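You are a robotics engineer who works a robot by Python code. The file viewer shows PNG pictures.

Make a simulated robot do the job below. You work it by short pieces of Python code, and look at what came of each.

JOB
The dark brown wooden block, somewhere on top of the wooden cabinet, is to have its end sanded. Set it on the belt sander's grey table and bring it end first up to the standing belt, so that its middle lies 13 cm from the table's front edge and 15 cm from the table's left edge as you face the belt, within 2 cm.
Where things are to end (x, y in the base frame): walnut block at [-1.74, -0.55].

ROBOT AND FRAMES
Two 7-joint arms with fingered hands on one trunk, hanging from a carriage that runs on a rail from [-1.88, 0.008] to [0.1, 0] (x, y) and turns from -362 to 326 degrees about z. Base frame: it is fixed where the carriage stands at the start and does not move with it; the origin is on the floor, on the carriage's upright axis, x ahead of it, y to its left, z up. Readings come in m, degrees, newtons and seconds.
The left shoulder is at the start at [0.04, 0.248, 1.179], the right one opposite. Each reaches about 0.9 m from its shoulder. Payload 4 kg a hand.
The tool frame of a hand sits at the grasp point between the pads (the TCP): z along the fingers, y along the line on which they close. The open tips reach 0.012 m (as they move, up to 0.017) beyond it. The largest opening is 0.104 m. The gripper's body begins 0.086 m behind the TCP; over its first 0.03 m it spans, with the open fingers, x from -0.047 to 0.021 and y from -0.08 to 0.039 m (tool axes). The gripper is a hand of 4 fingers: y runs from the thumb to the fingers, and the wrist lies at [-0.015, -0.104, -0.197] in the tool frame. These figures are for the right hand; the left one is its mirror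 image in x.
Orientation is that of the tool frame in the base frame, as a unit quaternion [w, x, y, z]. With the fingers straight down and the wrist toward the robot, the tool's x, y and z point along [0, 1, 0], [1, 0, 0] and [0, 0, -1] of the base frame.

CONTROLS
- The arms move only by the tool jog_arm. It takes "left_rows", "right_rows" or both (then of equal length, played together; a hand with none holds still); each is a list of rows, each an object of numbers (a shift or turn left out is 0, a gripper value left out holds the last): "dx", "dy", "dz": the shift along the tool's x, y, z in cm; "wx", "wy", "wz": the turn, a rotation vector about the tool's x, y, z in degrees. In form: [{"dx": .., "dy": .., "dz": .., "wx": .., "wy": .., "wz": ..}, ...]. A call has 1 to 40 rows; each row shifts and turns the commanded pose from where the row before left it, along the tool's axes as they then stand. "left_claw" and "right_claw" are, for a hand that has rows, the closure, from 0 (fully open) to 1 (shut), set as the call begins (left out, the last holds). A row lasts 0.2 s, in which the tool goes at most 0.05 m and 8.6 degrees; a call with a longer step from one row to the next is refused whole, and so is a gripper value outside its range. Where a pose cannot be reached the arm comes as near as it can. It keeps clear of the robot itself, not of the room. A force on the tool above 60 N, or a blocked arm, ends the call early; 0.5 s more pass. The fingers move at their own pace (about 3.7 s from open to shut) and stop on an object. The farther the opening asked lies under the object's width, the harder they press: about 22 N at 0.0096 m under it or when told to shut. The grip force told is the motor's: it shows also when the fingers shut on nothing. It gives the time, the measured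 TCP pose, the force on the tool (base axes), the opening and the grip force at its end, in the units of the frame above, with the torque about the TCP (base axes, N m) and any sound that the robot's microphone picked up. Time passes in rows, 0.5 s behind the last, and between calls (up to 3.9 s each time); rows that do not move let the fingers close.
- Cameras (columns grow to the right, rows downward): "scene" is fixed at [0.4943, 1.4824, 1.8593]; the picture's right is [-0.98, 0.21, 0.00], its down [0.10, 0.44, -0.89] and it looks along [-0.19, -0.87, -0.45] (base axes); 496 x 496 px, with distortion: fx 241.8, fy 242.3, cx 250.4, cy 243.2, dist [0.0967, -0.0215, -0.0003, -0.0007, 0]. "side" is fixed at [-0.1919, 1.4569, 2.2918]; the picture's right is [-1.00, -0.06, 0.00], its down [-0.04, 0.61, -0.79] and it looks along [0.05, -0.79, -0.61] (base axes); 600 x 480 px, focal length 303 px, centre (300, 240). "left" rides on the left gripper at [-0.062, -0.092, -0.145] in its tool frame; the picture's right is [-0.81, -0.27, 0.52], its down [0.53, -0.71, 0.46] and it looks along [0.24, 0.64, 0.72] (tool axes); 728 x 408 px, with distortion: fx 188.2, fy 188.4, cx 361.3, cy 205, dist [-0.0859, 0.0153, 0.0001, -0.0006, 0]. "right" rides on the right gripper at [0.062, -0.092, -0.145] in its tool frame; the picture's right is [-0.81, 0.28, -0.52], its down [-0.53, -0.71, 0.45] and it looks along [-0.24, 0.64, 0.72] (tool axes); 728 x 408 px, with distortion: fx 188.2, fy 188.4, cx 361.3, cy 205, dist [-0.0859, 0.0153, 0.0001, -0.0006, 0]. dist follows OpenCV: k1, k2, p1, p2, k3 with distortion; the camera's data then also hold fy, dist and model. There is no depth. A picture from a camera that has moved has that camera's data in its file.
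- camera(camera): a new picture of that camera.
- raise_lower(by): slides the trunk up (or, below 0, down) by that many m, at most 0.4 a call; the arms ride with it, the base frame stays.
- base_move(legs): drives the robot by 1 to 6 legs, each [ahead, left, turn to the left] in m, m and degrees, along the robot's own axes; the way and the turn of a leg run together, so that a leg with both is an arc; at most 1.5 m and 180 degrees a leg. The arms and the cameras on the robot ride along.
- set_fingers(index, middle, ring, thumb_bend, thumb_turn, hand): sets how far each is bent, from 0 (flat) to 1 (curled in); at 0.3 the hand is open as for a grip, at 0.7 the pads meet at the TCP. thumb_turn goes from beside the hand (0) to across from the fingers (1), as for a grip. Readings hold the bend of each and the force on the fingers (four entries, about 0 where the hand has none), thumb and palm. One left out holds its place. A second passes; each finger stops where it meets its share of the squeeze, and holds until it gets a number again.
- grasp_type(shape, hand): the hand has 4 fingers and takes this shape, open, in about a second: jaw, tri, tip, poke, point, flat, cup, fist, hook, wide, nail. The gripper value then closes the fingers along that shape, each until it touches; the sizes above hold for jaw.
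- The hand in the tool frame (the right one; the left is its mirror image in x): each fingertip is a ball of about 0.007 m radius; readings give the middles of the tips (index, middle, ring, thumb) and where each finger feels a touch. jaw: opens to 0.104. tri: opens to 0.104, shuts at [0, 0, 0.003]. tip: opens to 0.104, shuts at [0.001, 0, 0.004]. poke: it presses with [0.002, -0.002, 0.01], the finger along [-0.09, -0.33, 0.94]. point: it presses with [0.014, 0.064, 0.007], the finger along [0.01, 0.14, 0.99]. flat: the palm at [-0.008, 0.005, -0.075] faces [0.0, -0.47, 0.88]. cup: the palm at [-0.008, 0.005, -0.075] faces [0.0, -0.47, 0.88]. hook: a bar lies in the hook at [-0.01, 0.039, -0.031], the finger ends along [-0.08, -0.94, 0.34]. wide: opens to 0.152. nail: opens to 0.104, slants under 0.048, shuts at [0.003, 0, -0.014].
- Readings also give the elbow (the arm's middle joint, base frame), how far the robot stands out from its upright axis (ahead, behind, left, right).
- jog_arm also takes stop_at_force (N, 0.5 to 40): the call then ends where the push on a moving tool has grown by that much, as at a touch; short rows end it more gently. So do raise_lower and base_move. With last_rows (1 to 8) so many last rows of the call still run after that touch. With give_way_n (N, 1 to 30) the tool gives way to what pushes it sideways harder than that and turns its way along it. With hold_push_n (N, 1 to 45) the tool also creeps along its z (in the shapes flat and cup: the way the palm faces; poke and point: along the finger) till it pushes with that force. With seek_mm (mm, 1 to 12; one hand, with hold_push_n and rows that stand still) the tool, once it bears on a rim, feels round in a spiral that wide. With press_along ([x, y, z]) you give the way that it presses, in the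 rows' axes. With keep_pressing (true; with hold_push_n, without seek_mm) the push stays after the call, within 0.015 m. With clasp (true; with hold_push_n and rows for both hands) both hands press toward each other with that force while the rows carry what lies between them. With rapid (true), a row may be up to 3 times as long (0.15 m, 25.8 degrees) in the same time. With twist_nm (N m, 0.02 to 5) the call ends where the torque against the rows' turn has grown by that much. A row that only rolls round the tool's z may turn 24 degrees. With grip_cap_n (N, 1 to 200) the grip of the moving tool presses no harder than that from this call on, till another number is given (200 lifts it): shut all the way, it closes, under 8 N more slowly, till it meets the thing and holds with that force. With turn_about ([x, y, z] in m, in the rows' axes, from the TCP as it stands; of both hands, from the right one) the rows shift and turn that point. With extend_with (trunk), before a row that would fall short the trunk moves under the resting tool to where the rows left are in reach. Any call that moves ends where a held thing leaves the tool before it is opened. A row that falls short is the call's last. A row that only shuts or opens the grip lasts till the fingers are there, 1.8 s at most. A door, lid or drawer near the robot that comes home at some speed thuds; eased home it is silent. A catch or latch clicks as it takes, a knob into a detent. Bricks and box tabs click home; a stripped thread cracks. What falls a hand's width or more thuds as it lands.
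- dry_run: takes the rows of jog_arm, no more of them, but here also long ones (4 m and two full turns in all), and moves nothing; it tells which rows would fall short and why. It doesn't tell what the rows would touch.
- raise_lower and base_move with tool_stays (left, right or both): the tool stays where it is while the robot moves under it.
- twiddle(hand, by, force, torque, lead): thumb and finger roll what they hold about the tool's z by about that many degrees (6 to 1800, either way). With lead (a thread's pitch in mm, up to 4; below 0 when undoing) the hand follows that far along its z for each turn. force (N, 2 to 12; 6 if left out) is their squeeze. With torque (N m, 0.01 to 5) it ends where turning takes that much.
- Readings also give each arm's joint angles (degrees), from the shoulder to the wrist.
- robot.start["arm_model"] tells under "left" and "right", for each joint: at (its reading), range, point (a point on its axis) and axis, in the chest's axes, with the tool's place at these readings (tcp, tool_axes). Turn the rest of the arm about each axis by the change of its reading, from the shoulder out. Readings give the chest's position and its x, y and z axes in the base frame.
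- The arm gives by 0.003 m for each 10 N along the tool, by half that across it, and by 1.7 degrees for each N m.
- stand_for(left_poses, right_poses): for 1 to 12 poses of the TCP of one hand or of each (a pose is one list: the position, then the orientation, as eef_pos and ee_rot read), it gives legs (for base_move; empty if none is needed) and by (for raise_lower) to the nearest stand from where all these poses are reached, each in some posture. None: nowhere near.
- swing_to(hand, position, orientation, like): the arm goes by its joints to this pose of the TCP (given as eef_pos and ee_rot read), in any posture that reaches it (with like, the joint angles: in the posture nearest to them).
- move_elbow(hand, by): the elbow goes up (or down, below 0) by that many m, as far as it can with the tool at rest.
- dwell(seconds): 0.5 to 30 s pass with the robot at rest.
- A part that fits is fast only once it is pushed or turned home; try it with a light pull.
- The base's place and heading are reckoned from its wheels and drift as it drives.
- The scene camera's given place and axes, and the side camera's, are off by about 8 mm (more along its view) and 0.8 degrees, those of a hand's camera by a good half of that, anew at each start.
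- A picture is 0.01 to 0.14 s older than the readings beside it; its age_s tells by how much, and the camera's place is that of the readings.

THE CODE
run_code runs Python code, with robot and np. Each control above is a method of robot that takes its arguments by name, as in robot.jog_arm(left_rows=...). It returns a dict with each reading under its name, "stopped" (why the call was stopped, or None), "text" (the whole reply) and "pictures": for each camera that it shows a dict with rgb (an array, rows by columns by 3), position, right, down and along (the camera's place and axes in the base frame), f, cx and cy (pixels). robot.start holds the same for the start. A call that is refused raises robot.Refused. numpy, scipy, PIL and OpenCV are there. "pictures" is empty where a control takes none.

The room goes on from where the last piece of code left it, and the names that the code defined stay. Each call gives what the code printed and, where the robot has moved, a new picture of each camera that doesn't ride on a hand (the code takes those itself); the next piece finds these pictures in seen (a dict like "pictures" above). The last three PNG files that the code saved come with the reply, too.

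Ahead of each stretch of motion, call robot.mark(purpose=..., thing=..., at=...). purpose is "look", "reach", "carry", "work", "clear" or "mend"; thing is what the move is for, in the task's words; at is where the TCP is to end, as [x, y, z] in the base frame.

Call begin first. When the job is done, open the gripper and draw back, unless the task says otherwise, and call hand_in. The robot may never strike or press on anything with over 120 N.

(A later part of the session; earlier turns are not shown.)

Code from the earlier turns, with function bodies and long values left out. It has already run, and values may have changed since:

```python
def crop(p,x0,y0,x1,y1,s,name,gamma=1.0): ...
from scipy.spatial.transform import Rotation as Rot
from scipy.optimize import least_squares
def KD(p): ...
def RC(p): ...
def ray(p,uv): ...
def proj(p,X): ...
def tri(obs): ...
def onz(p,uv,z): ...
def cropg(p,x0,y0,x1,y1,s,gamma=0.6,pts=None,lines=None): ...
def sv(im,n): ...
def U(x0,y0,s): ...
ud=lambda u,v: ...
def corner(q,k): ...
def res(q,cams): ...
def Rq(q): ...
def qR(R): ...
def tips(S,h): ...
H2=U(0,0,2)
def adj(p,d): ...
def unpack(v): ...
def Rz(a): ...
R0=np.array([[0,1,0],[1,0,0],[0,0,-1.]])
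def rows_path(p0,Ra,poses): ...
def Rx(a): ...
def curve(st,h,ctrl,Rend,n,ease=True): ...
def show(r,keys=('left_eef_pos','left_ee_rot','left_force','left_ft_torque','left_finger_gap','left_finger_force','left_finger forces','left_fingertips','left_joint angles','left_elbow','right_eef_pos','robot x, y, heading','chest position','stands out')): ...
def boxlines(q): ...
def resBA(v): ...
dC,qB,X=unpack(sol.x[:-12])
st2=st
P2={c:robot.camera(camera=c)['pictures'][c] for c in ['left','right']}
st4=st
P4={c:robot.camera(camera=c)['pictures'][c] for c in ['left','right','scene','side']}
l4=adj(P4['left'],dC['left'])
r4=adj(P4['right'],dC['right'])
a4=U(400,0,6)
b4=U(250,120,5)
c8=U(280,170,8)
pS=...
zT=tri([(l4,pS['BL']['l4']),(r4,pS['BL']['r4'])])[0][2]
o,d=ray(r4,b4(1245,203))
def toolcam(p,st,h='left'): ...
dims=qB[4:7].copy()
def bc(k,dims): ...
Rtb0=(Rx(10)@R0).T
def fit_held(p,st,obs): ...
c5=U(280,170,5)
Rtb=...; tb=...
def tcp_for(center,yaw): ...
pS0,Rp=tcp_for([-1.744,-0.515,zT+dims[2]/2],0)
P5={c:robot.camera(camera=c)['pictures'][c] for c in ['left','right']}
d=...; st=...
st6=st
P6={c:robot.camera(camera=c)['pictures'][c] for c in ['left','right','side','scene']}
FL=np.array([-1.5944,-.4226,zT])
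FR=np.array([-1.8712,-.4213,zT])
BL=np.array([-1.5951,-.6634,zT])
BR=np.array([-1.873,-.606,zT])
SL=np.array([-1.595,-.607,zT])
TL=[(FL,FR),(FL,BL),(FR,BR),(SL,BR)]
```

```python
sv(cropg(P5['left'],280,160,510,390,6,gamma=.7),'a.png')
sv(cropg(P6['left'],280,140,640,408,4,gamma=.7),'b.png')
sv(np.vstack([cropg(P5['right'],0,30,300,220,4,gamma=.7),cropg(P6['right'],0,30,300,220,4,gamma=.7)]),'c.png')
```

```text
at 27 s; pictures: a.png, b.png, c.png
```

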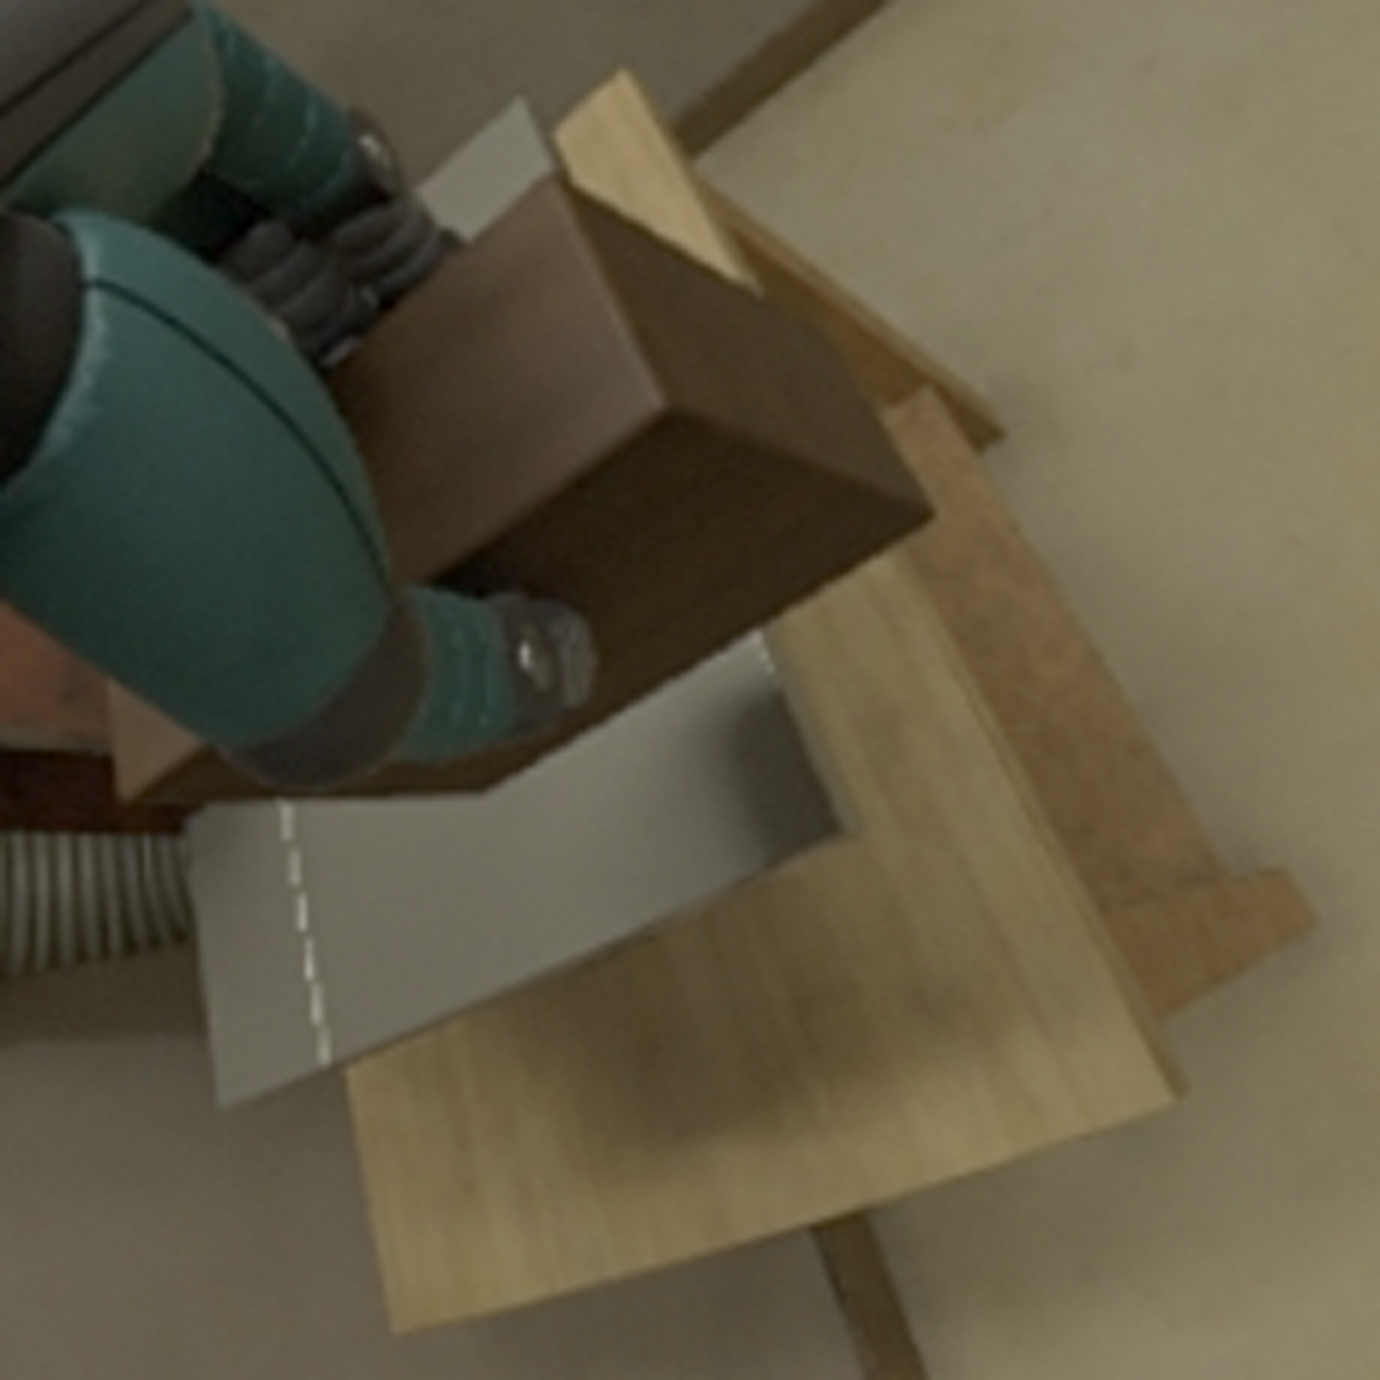

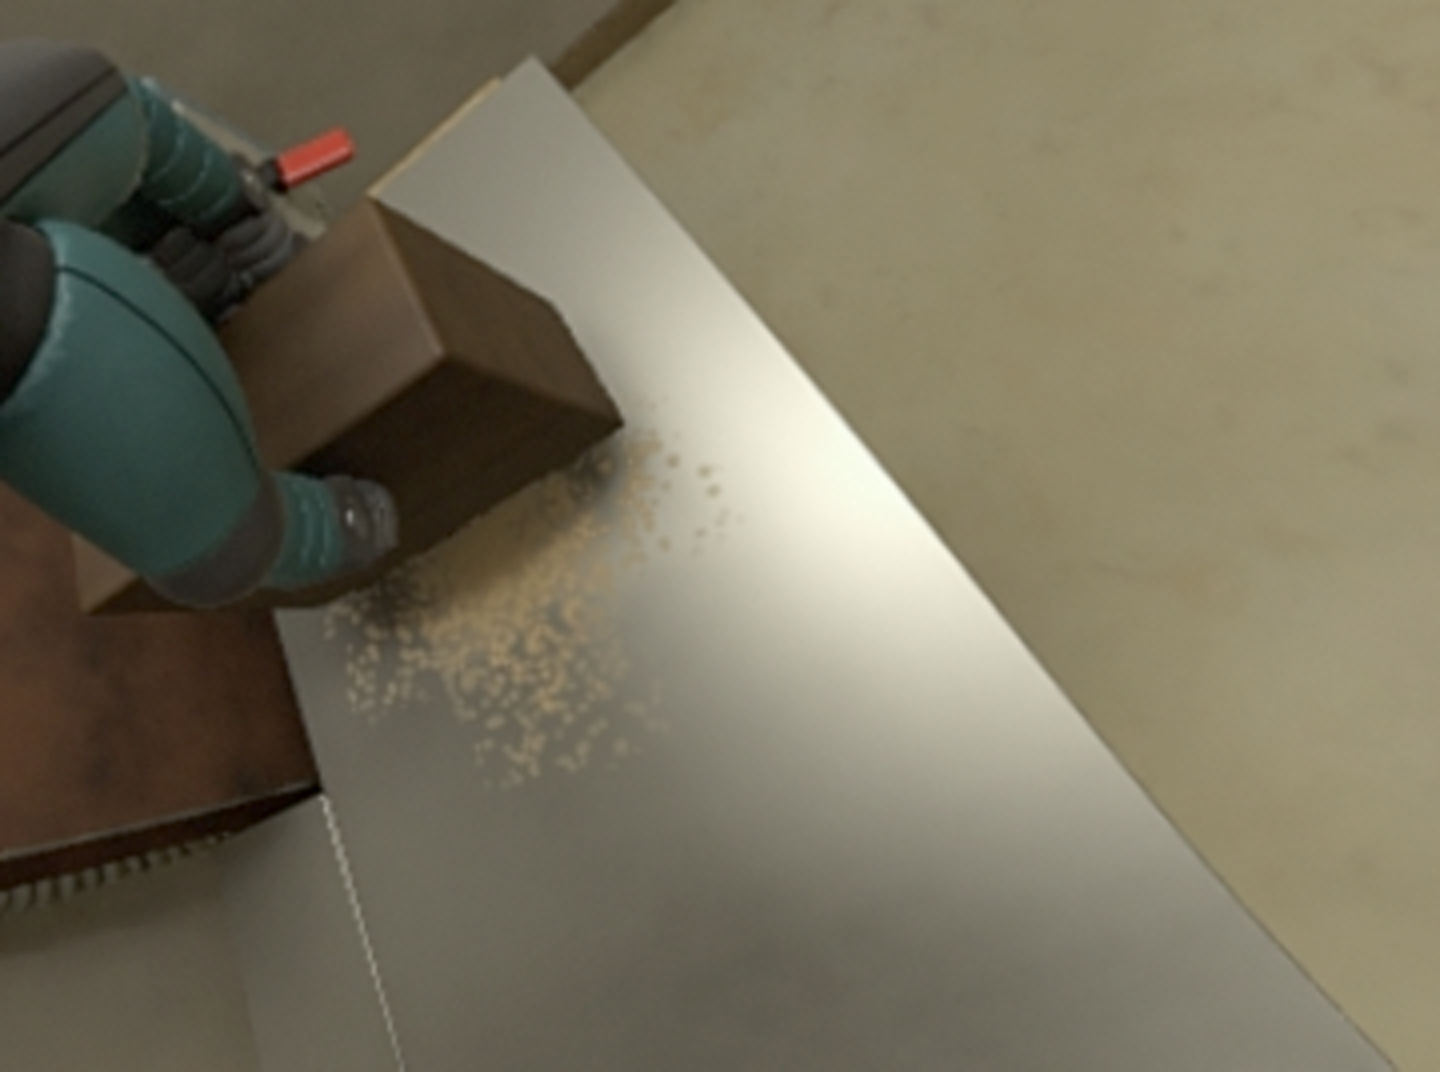

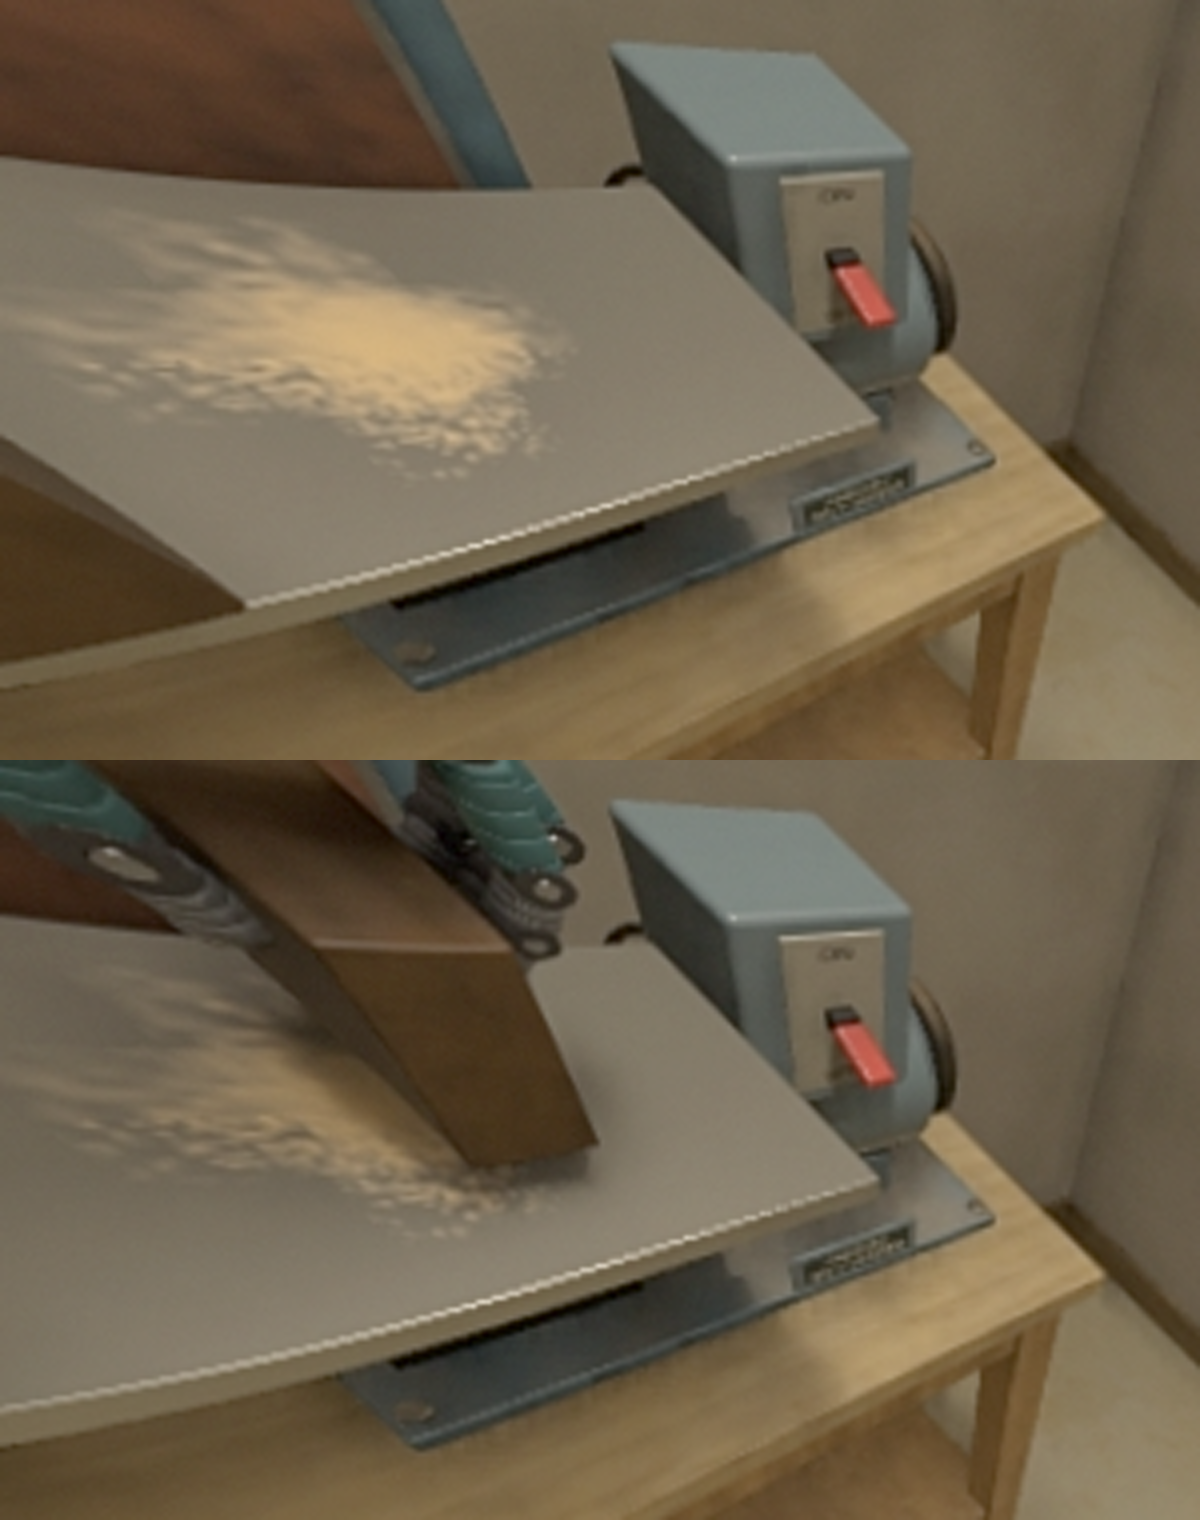

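```python
a5=U(280,160,6);a6=U(280,140,4);b5=U(0,30,4);b6=lambda u,v:U(0,30,4)(u,v-760)
V2={'l4':(P4['left'],'left'),'r4':(P4['right'],'right'),'l5':(P5['left'],'left'),'r5':(P5['right'],'right'),'l6':(P6['left'],'left'),'r6':(P6['right'],'right')}
tab={'FL':{'r4':b4(558,1115),'l5':a5(845,836)},'FR':{'r4':b4(1003,1002),'l5':a5(521,95),'l6':a6(533,54),'r5':b5(878,420),'r6':b6(877,1180)},
'BL':{**pS['BL'],'l5':a5(219,1112)},'SL':{**pS['seam'],'l5':a5(327,1068)},'BR':{'r5':b5(650,184),'r6':b6(650,942)},
'N1':{'l6':a6(323,793),'l4':a4(680,0)},'N2':{'l4':a4(487,100),'l6':a6(217,848),'l5':a5(183,822)}}
edge=[('l6','F',a6(1398,1070)),('l6','F',a6(1080,716)),('l6','F',a6(892,480)),('l6','S',a6(403,1070)),('l6','S',a6(275,615)),('r5','S',b5(2,155)),('r5','S',b5(400,188)),('r6','F',b6(2,1413)),('r6','F',b6(480,1303))]
free={n:dict(pS[n]) for n in['bBL','bFL','plF','bolt','foot']}
free['bBL']['l5']=a5(393,1336);free['bFL']['l5']=a5(1176,1101);free['foot']['l5']=a5(1320,922)
free['plF'].update(r5=b5(420,682),r6=b6(418,1441));free['bolt'].update(r5=b5(416,651),r6=b6(414,1410))
free['bFR']={'l5':a5(624,66),'r5':b5(1106,517),'r6':b6(1105,1276)}
free['footR']={'l5':a5(1006,433),'r6':H2(504,457)}
fn=list(free);vn=list(V2)
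F0=np.array([tri([(adj(V2[c][0],dC[V2[c][1]]),uv) for c,uv in free[n].items()])[0] for n in fn])
blk={(1,-1,1):{'l6':a6(373,195),'r6':b6(517,950)},(-1,-1,1):{'l6':a6(444,357),'r6':b6(315,947)},(1,-1,0):{'l6':a6(554,304),'r6':b6(600,1142)},(-1,-1,0):{'l6':a6(625,424),'r6':b6(470,1168)},(-1,1,0):{'l6':a6(325,606)},(-1,1,1):{'l6':a6(81,614)}}
def tp(t,n):
    x,y,z,yaw,W,D,D2,w2=t
    a,b={'FL':(0,0),'FR':(W,0),'BL':(0,D2),'SL':(0,D),'BR':(W,D),'N1':(w2,D),'N2':(w2,D2)}[n] if isinstance(n,str) else n
    return np.array([x,y,z])+Rz(np.degrees(yaw))@[-a,-b,0]
def tcoord(t,Xw):
    v=Rz(np.degrees(t[3])).T@(Xw-t[:3]);return np.array([-v[0],-v[1],v[2]])
p6=np.array(st6['left_eef_pos']);R6=Rq(st6['left_ee_rot'])
def un2(v): return v[:8],{'left':v[8:14],'right':v[14:20]},dict(zip(vn,v[20:56].reshape(6,6))),v[56:65],dict(zip(fn,v[65:].reshape(-1,3)))
def res2(v):
    t,d,e,b,F=un2(v);Q={k:adj(p,d[c]+e[k]) for k,(p,c) in V2.items()};r=[]
    for c in d: r+=[(d[c]-dC[c])[:3]/.002,(d[c]-dC[c])[3:]/np.radians(.2)]
    for k in e: r+=[e[k][:3]/.001,e[k][3:]/np.radians(.12)]
    for n,o in tab.items():
        for c,uv in o.items(): r.append((proj(Q[c],tp(t,n))[0]-uv)/.5)
    for c,n,uv in edge:
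        w=tcoord(t,onz(Q[c],uv,t[2]));r.append([(w[1]-(0 if n=='F' else t[5]))/.0008])
    for n,o in free.items():
        for c,uv in o.items(): r.append((proj(Q[c],F[n])[0]-uv)/.5)
    Rb_=Rtb0@Rot.from_rotvec(b[3:6]).as_matrix()
    for k,o in blk.items():
        for c,uv in o.items(): r.append((proj(Q[c],p6+R6@(b[:3]+Rb_@bc(k,b[6:])))[0]-uv)/.5)
    r.append((b[6:]-dims)/.001)
    mid=np.array([0,-.0022,.0035]);r.append([(Rb_.T@(mid-b[:3]))[0]/.001])
    r.append(np.array([F['foot'][2],F['footR'][2],F['bFL'][2]-F['bFR'][2],F['bFL'][2]-F['bBL'][2]])/.002)
    return np.concatenate(r)
s2=least_squares(res2,np.concatenate([[-1.594,-.422,.977,0,.277,.185,.24,.097],dC['left'],dC['right'],np.zeros(36),tb,np.zeros(3),dims,F0.ravel()]),loss='soft_l1',f_scale=2,x_scale=.01,max_nfev=25)
tT,dH,eH,bH,FH=un2(s2.x)
print('table',tT,np.degrees(tT[3]),'rms',np.sqrt(np.mean(s2.fun**2)),np.abs(s2.fun).max())
for c in dH: print(c,dH[c][:3],np.degrees(dH[c][3:]))
print('held',bH[:3],np.degrees(bH[3:6]),bH[6:]);print(FH)
tb=bH[:3];Rtb=Rtb0@Rot.from_rotvec(bH[3:6]).as_matrix()
print('block now',p6+R6@tb,tcoord(tT,p6+R6@tb),Rot.from_matrix(Rz(180).T@R6@Rtb).as_rotvec(degrees=True))
print('target',tp(tT,(.15,.13)))
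print(st6['left_touch'])
```

```text
table [-1.5909 -0.4225  0.9818 -0.0059  0.2691  0.1845  0.2392  0.0949] -0.3406881519450605 rms 0.9454003365882336 8.20404577757921
left [ 0.0021 -0.002   0.0071] [ 0.647   0.0664 -0.193 ]
right [ 0.0044 -0.004   0.0024] [-0.239  -0.2113 -0.1977]
held [ 0.0052 -0.0027  0.0184] [-1.2585 -2.4836 -0.9361] [0.0387 0.1078 0.082 ]
{'bBL': array([-1.5051, -0.8726,  0.7307]), 'bFL': array([-1.5024, -0.4533,  0.7302]), 'plF': array([-1.6551, -0.5433,  0.7416]), 'bolt': array([-1.6647, -0.5571,  0.752 ]), 'foot': array([-1.5234, -0.4747,  0.0002]), 'bFR': array([-2.1   , -0.4485,  0.7308]), 'footR': array([-2.0672, -0.4638, -0.0003])}
block now [-1.7482 -0.5157  1.0442] [0.1567 0.0941 0.0624] [-1.2416 -0.2266 -2.3435]
target [-1.7417 -0.5516  0.9818]
[[-0.007, 0.0192, 0.0041], [0.0109, 0.0184, 0.0026], [0.0277, 0.0184, -0.0008], [0.0002, -0.0217, 0.003]]
at 27 s; pictures: none, as the robot has not moved
```

```python
blk_all=blk
blk={k:{'l6':o['l6']} for k,o in blk_all.items()}
edge_all=edge
edge=[e for e in edge_all if not(e[0][0]=='r' and e[2][0]<50)]
s2=least_squares(res2,s2.x,loss='soft_l1',f_scale=2,x_scale=.01,max_nfev=25)
tT,dH,eH,bH,FH=un2(s2.x)
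print('table',tT,np.degrees(tT[3]),'rms',np.sqrt(np.mean(s2.fun**2)),np.abs(s2.fun).max(),np.argsort(-np.abs(s2.fun))[:5],len(s2.fun))
for c in dH: print(c,dH[c][:3],np.degrees(dH[c][3:]))
print('held',bH[:3],np.degrees(bH[3:6]),bH[6:])
tb=bH[:3];Rtb=Rtb0@Rot.from_rotvec(bH[3:6]).as_matrix()
print('block now',p6+R6@tb,tcoord(tT,p6+R6@tb),Rot.from_matrix(Rz(180).T@R6@Rtb).as_rotvec(degrees=True))
print('target',tp(tT,(.15,.13)))
def blines(c,R,dims):
    ks=[(a,b,c_) for a in(-1,1) for b in(-1,1) for c_ in(0,1)]
    return [(c+R@bc(a,dims),c+R@bc(b,dims)) for a in ks for b in ks if a<b and sum(x!=y for x,y in zip(a,b))==1]
TL=[(tp(tT,a),tp(tT,b)) for a,b in[('FL','FR'),('FL','BL'),('FR','BR'),('SL','BR')]]
sv(cropg(adj(P6['right'],dH['right']+eH['r6']),0,0,250,220,5,lines=TL+blines(p6+R6@tb,R6@Rtb,bH[6:]),pts=tips(st6,'left')),'a.png')
sv(cropg(adj(P6['left'],dH['left']+eH['l6']),280,140,500,360,6,lines=TL+blines(p6+R6@tb,R6@Rtb,bH[6:])),'b.png')
```

```text
table [-1.5912 -0.4227  0.9821 -0.0069  0.2692  0.1842  0.239   0.0949] -0.3947435810747044 rms 0.9341910693158566 7.96066196180351 [136 138 137 139  84] 159
left [ 0.002  -0.0019  0.0071] [ 0.5828  0.0694 -0.1942]
right [ 0.0048 -0.0041  0.0027] [-0.2418 -0.2053 -0.2161]
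held [ 0.0051 -0.0028  0.0179] [-1.2492 -3.0576 -0.9589] [0.0381 0.1077 0.0828]
block now [-1.7481 -0.5155  1.0447] [0.1562 0.0939 0.0626] [-1.2399 -0.8007 -2.3666]
target [-1.7421 -0.5516  0.9821]
at 27 s; pictures: a.png, b.png
```

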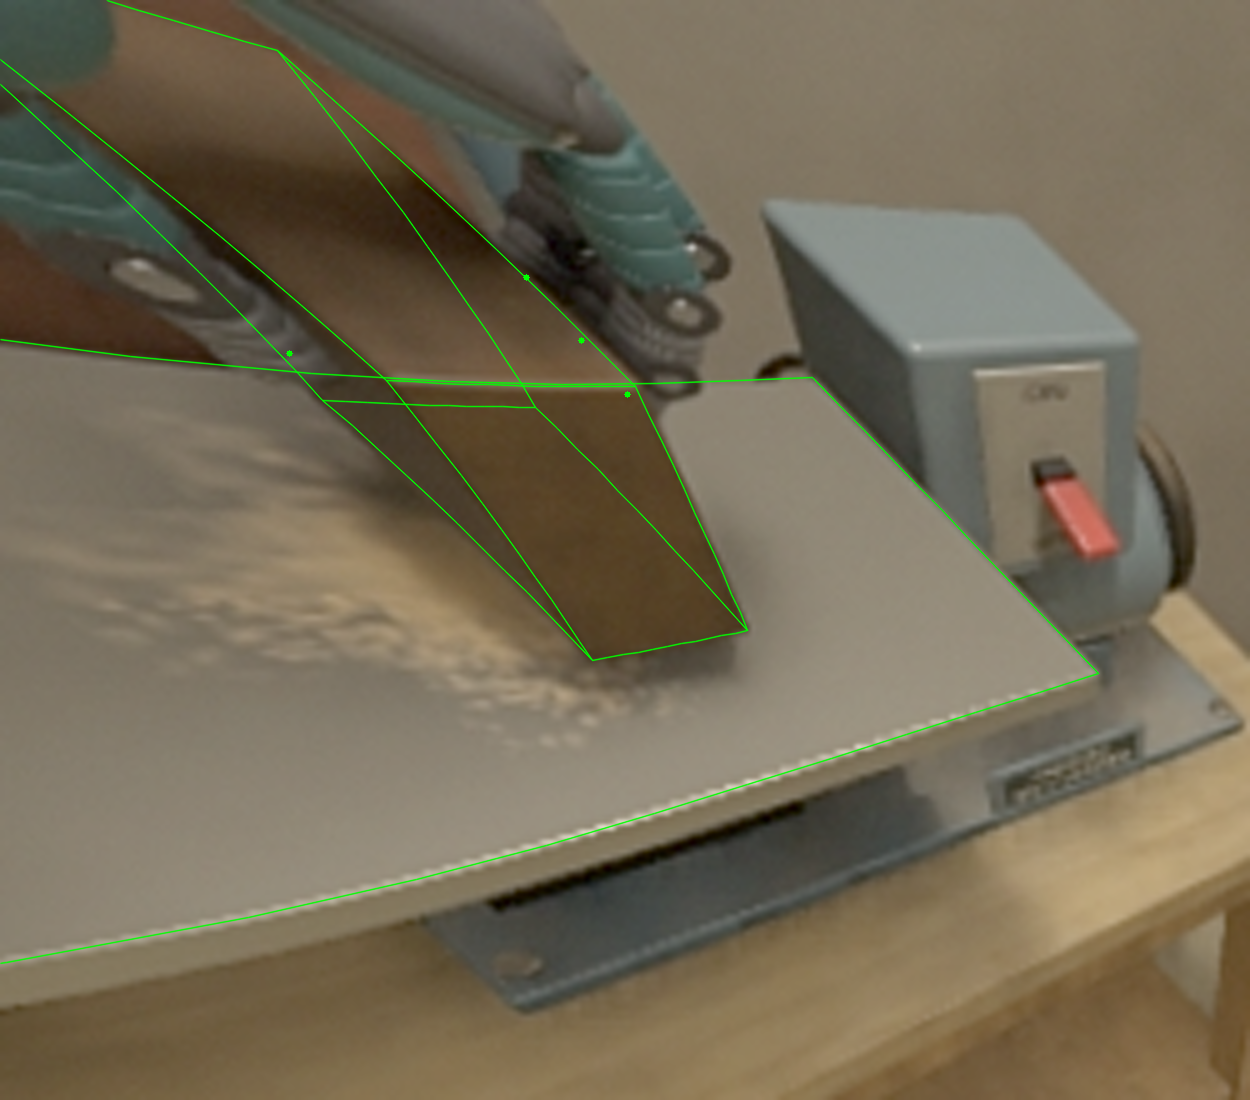

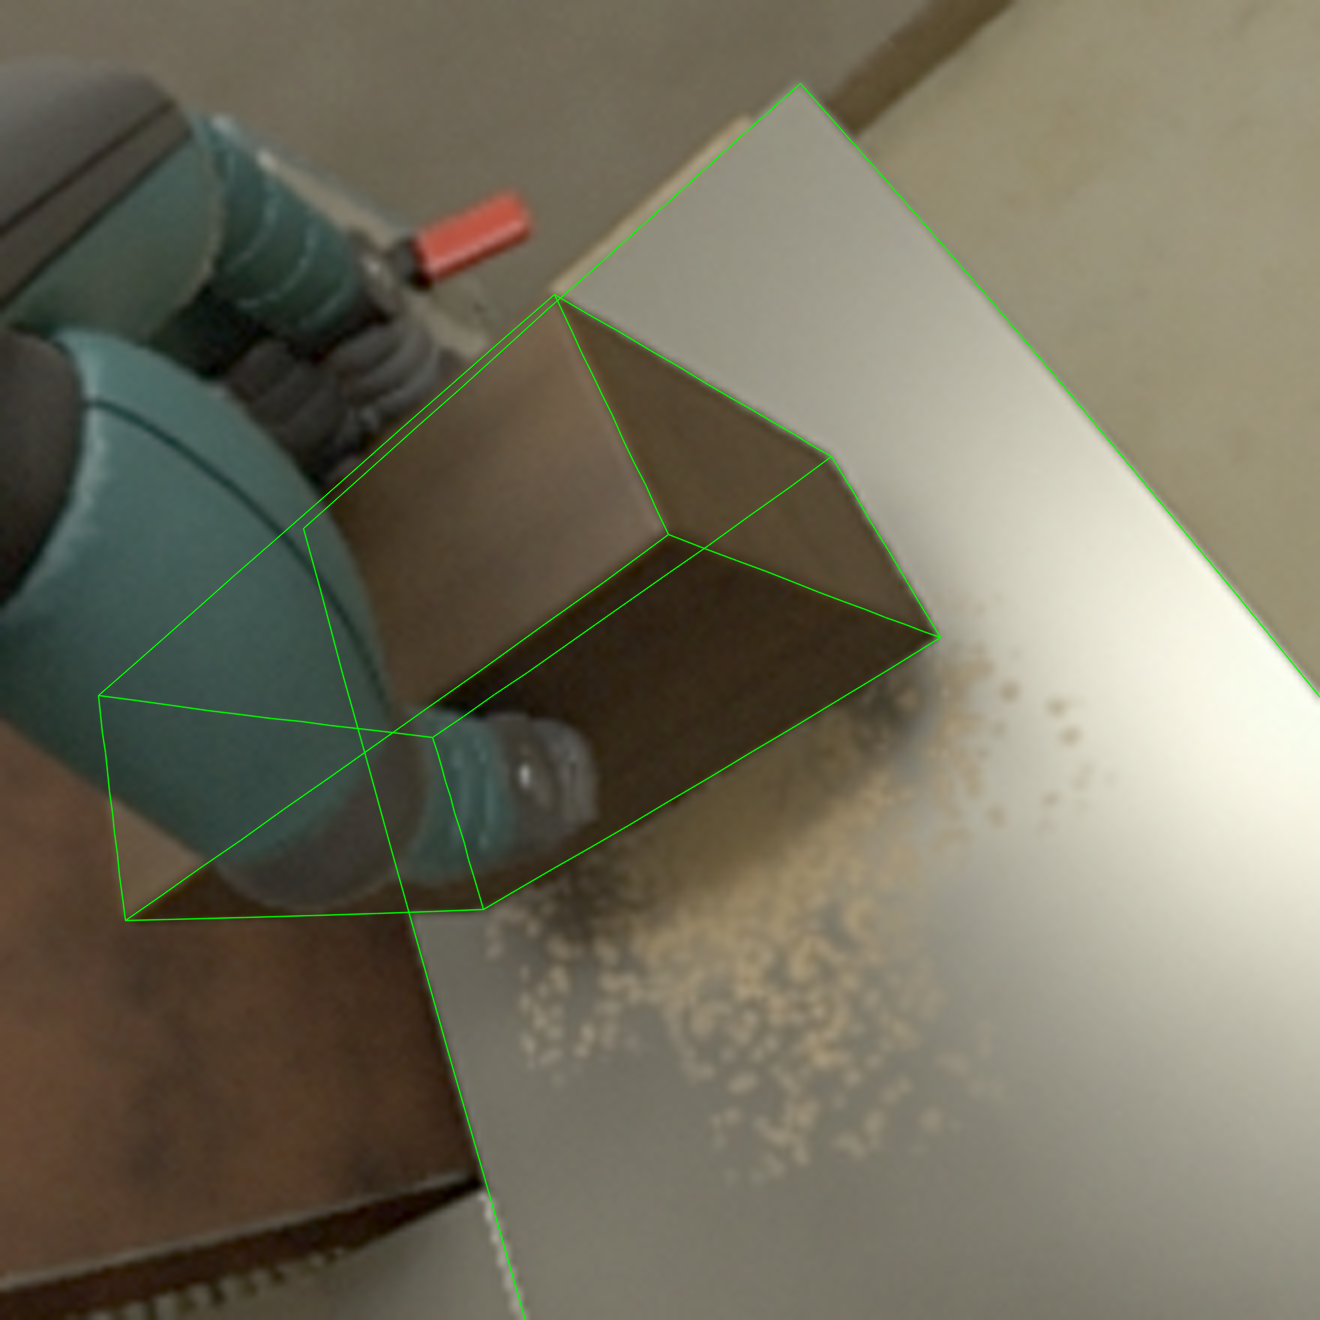

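```python
yawT=np.degrees(tT[3]);zT=tT[2]
pS0,Rp=tcp_for(tp(tT,(.150,.101))+[0,0,dims[2]/2],yawT-0.2)
print(pS0)
robot.mark(purpose='carry',thing='dark brown wooden block',at=[float(v) for v in pS0])
rows=curve(st,'left',[pS0+[0,0,.005]],Rp,5,ease=False)
rows+=rows_path(pS0+[0,0,.005],Rp,[(pS0+[0,0,.005-.0012*i],Rp) for i in range(1,11)])
st=robot.jog_arm(left_rows=rows,stop_at_force=2.0);print(st['text'])
st7=st
P7={c:robot.camera(camera=c)['pictures'][c] for c in ['left','right']}
def over(Pn,st):
    p=np.array(st['left_eef_pos']);R=Rq(st['left_ee_rot']);L=blines(p+R@tb,R@Rtb,dims)
    print('block by hand pose',p+R@tb,tcoord(tT,p+R@tb))
    sv(cropg(adj(Pn['right'],dH['right']+eH['r6']),0,0,250,220,5,lines=TL+L),'a.png')
    sv(cropg(adj(Pn['left'],dH['left']+eH['l6']),280,140,500,360,6,lines=TL+L),'b.png')
over(P7,st)
```

```text
[-1.7456 -0.5142  1.0395]
t: 29.6
left_eef_pos: [-1.7445, -0.514, 1.04]
left_ee_rot: [0.049, 0.705, -0.701, 0.09]
left_force: [0.4, 0.6, -1.4]
left_ft_torque: [0.04, 0.0, -0.02]
left_finger_gap: 0.0316
left_finger_force: 21.9
left_shape: jaw
left_bend: [0.58, 0.59, 0.59, 0.55, 1.0]
left_finger forces: [15.3, 3.3, 2.7, 0.0, 21.3, 0.1]
left_fingertips: [[-0.0065, 0.0228, 0.0041], [0.0111, 0.0228, 0.0032], [0.0274, 0.0221, -0.0001], [-0.0009, -0.0271, 0.0029]]
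left_touch: [[-0.0061, 0.0176, 0.0042], [0.0114, 0.0173, 0.0031], [0.0273, 0.0168, 0.0001], [-0.0015, -0.0219, 0.004]]
left_joint angles: [70.4, 34.8, -41.6, 67.4, 47.2, -81.6, -2.2]
left_elbow: [-1.3254, -0.4804, 1.1064]
right_eef_pos: [-1.7666, -0.0963, 1.1849]
right_ee_rot: [0.0, 0.796, -0.605, 0.001]
right_force: [0.0, 0.9, -0.5]
right_ft_torque: [-0.05, -0.01, 0.0]
right_finger_gap: 0.1036
right_finger_force: 0.1
right_shape: jaw
right_bend: [0.3, 0.3, 0.3, 0.3, 0.97]
right_finger forces: [0.1, 0.0, 0.1, 0.0, 0.0, 0.1]
right_fingertips: [[0.006, 0.0583, 0.0029], [-0.0112, 0.0588, 0.0037], [-0.028, 0.0591, 0.0], [-0.0005, -0.0586, 0.0025]]
right_joint angles: [100.9, 23.9, -73.3, 81.5, -114.3, 91.5, -126.3]
right_elbow: [-1.5636, 0.2547, 1.2463]
left joints allow a turn about the tool's z of: [50.0, -100.0]
trunk travel left (down, up): [-0.381, 0.382]
robot x, y, heading: [-1.1382, 0.0053, -164.7]
stands out: [0.786, 0.094, 0.496, 0.431]
chest position: [-1.14, 0.0042, 1.1782]
chest axes: [[-0.9634, -0.268, -0.0001], [0.268, -0.9634, -0.0001], [-0.0001, -0.0001, 1.0]]
stopped in row 11 (left hand): the force on the tool changed by as much as was asked; the commanded pose now lies on the row's line, as far along as the tool got
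block by hand pose [-1.7407 -0.5225  1.0237] [0.1488 0.1008 0.0415]
at 30 s; pictures: scene, side, a.png, b.png
```

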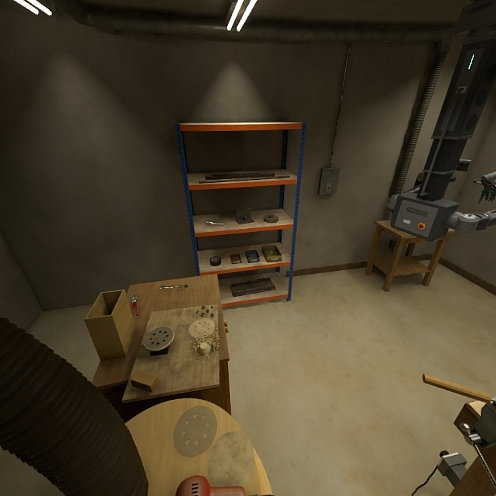

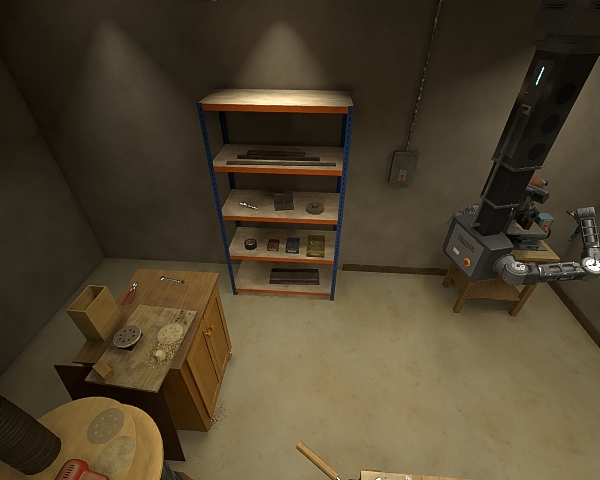

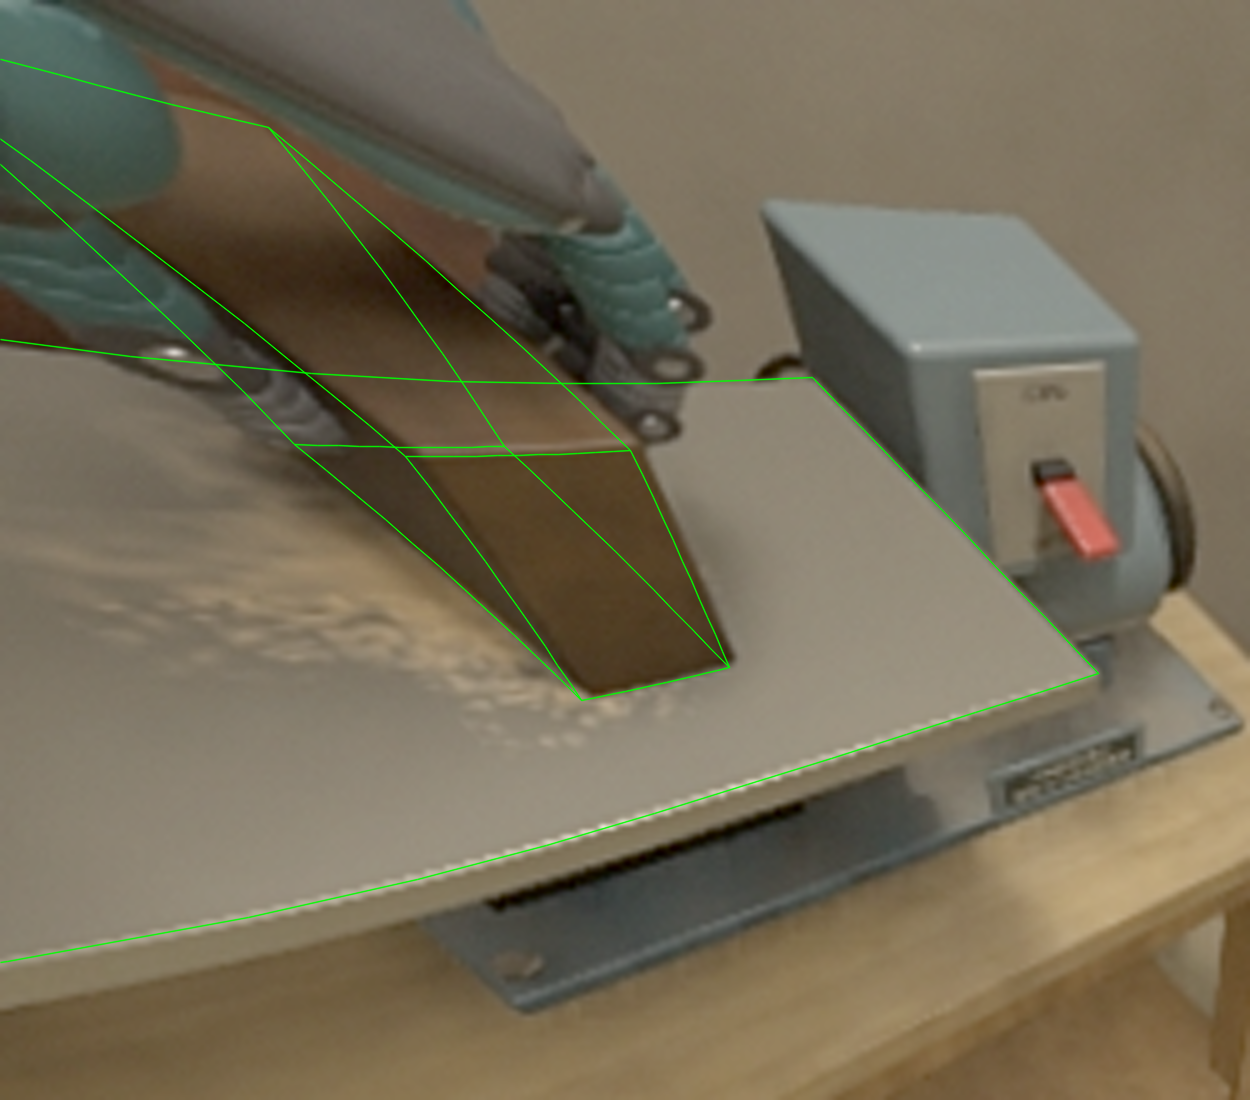

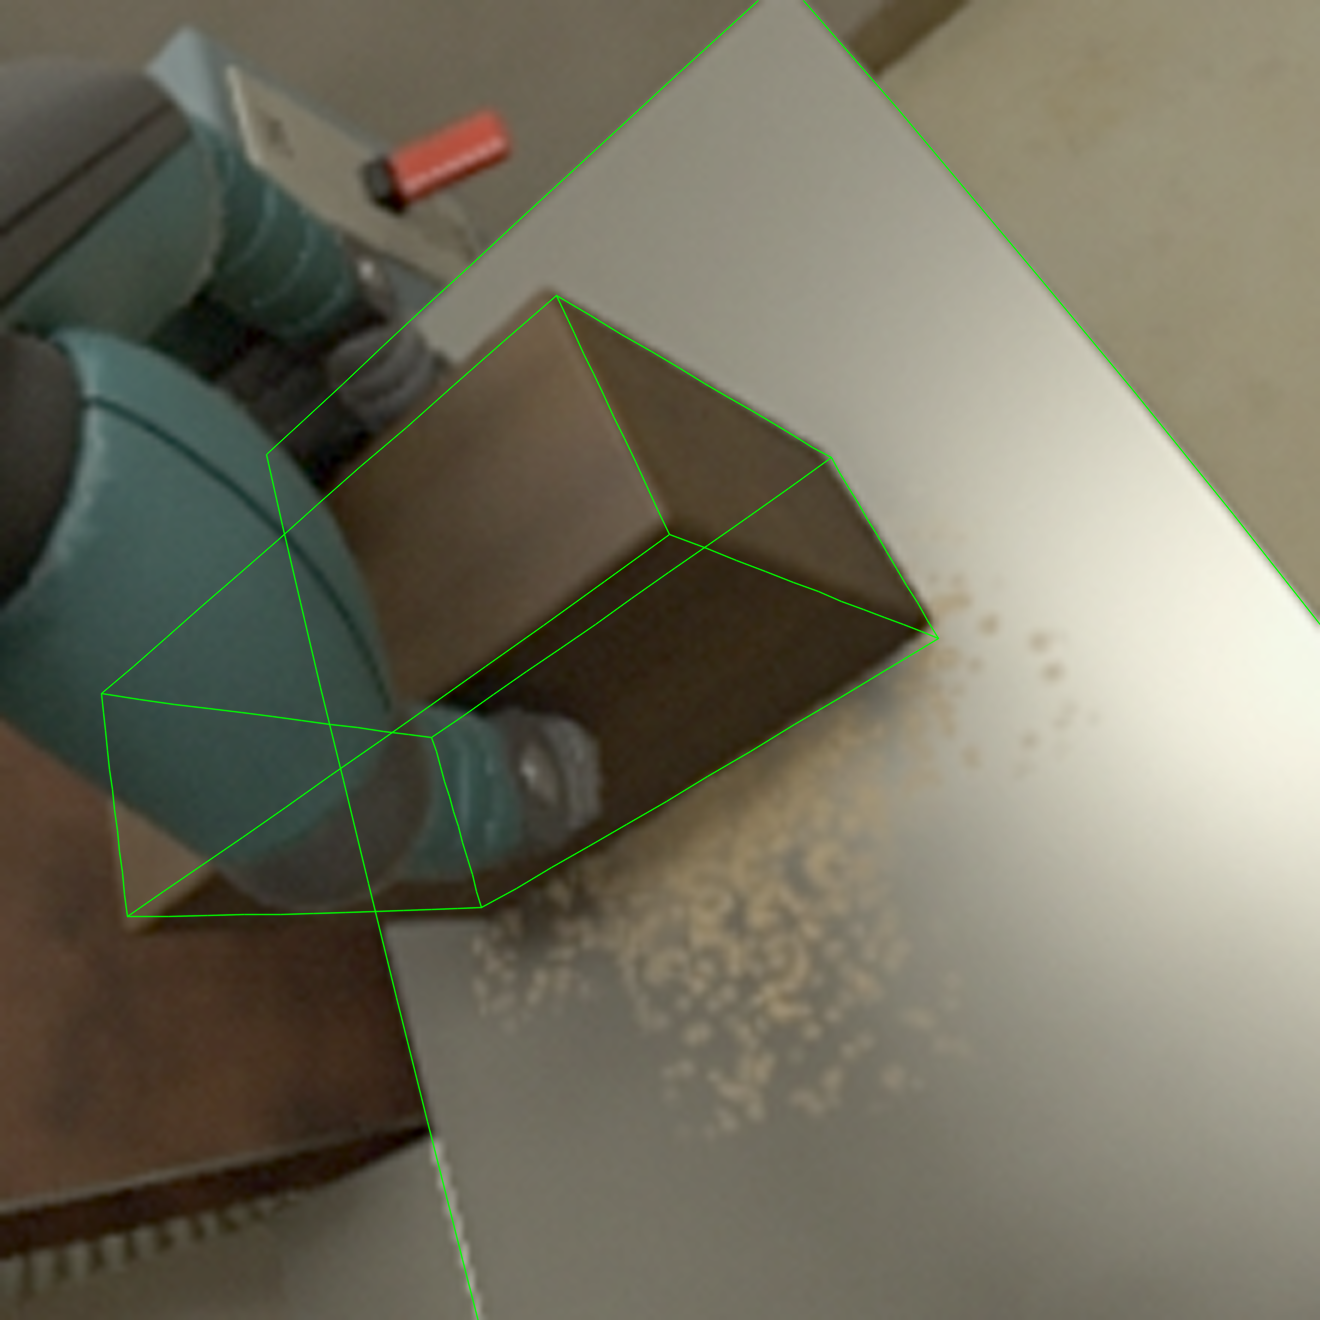

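```python
p=np.array(st['left_eef_pos']);R=Rq(st['left_ee_rot']);u=Rz(yawT)@[0,-1,0]
robot.mark(purpose='carry',thing='dark brown wooden block',at=[float(v) for v in p+u*.031])
ds=[.004,.009,.014,.019,.023,.026]+[.026+.0012*i for i in range(1,11)]
st=robot.jog_arm(left_rows=rows_path(p,R,[(p+u*d,R) for d in ds]),stop_at_force=3.0);print(st['text'])
st8=st
P8={c:robot.camera(camera=c)['pictures'][c] for c in ['left','right']}
over(P8,st)
sv(cropg(P8['left'],280,170,450,340,8),'c.png')
```

```text
t: 31.6
left_eef_pos: [-1.7441, -0.5369, 1.041]
left_ee_rot: [0.049, 0.707, -0.7, 0.089]
left_force: [0.2, 1.1, -1.8]
left_ft_torque: [0.03, -0.02, 0.02]
left_finger_gap: 0.0312
left_finger_force: 21.9
left_shape: jaw
left_bend: [0.58, 0.59, 0.59, 0.56, 1.0]
left_finger forces: [14.4, 3.0, 2.8, 0.1, 20.2, 0.1]
left_fingertips: [[-0.0065, 0.0228, 0.0041], [0.0111, 0.0228, 0.0032], [0.0274, 0.0221, -0.0001], [-0.0009, -0.0271, 0.0029]]
left_touch: [[-0.0061, 0.0179, 0.004], [0.0113, 0.0173, 0.003], [0.0274, 0.0163, 0.0003], [-0.0007, -0.0221, 0.0029]]
left_joint angles: [71.2, 35.1, -40.9, 63.8, 47.9, -80.4, -5.6]
left_elbow: [-1.324, -0.4791, 1.1121]
right_eef_pos: [-1.7666, -0.0963, 1.1849]
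right_ee_rot: [0.001, 0.796, -0.605, 0.0]
right_force: [-0.7, -0.1, 0.8]
right_ft_torque: [-0.02, 0.0, -0.03]
right_finger_gap: 0.1036
right_finger_force: 0.0
right_shape: jaw
right_bend: [0.3, 0.3, 0.3, 0.3, 0.97]
right_finger forces: [0.0, 0.1, 0.1, 0.0, 0.0, 0.1]
right_fingertips: [[0.006, 0.0583, 0.0029], [-0.0112, 0.0588, 0.0037], [-0.028, 0.0591, 0.0], [-0.0005, -0.0586, 0.0025]]
right_joint angles: [100.9, 23.9, -73.3, 81.5, -114.3, 91.5, -126.3]
right_elbow: [-1.5636, 0.2547, 1.2463]
left joints allow a turn about the tool's z of: [40.0, -100.0]
trunk travel left (down, up): [-0.381, 0.382]
robot x, y, heading: [-1.1382, 0.0053, -164.7]
stands out: [0.792, 0.094, 0.498, 0.431]
chest position: [-1.1399, 0.0041, 1.1782]
chest axes: [[-0.9634, -0.268, -0.0001], [0.268, -0.9634, 0.0], [-0.0001, -0.0001, 1.0]]
stopped in row 7 (left hand): the force on the tool changed by as much as was asked; the commanded pose now lies on the row's line, as far along as the tool got
block by hand pose [-1.7403 -0.5453  1.0246] [0.1482 0.1237 0.0425]
at 32 s; pictures: scene, side, a.png, b.png, c.png
```

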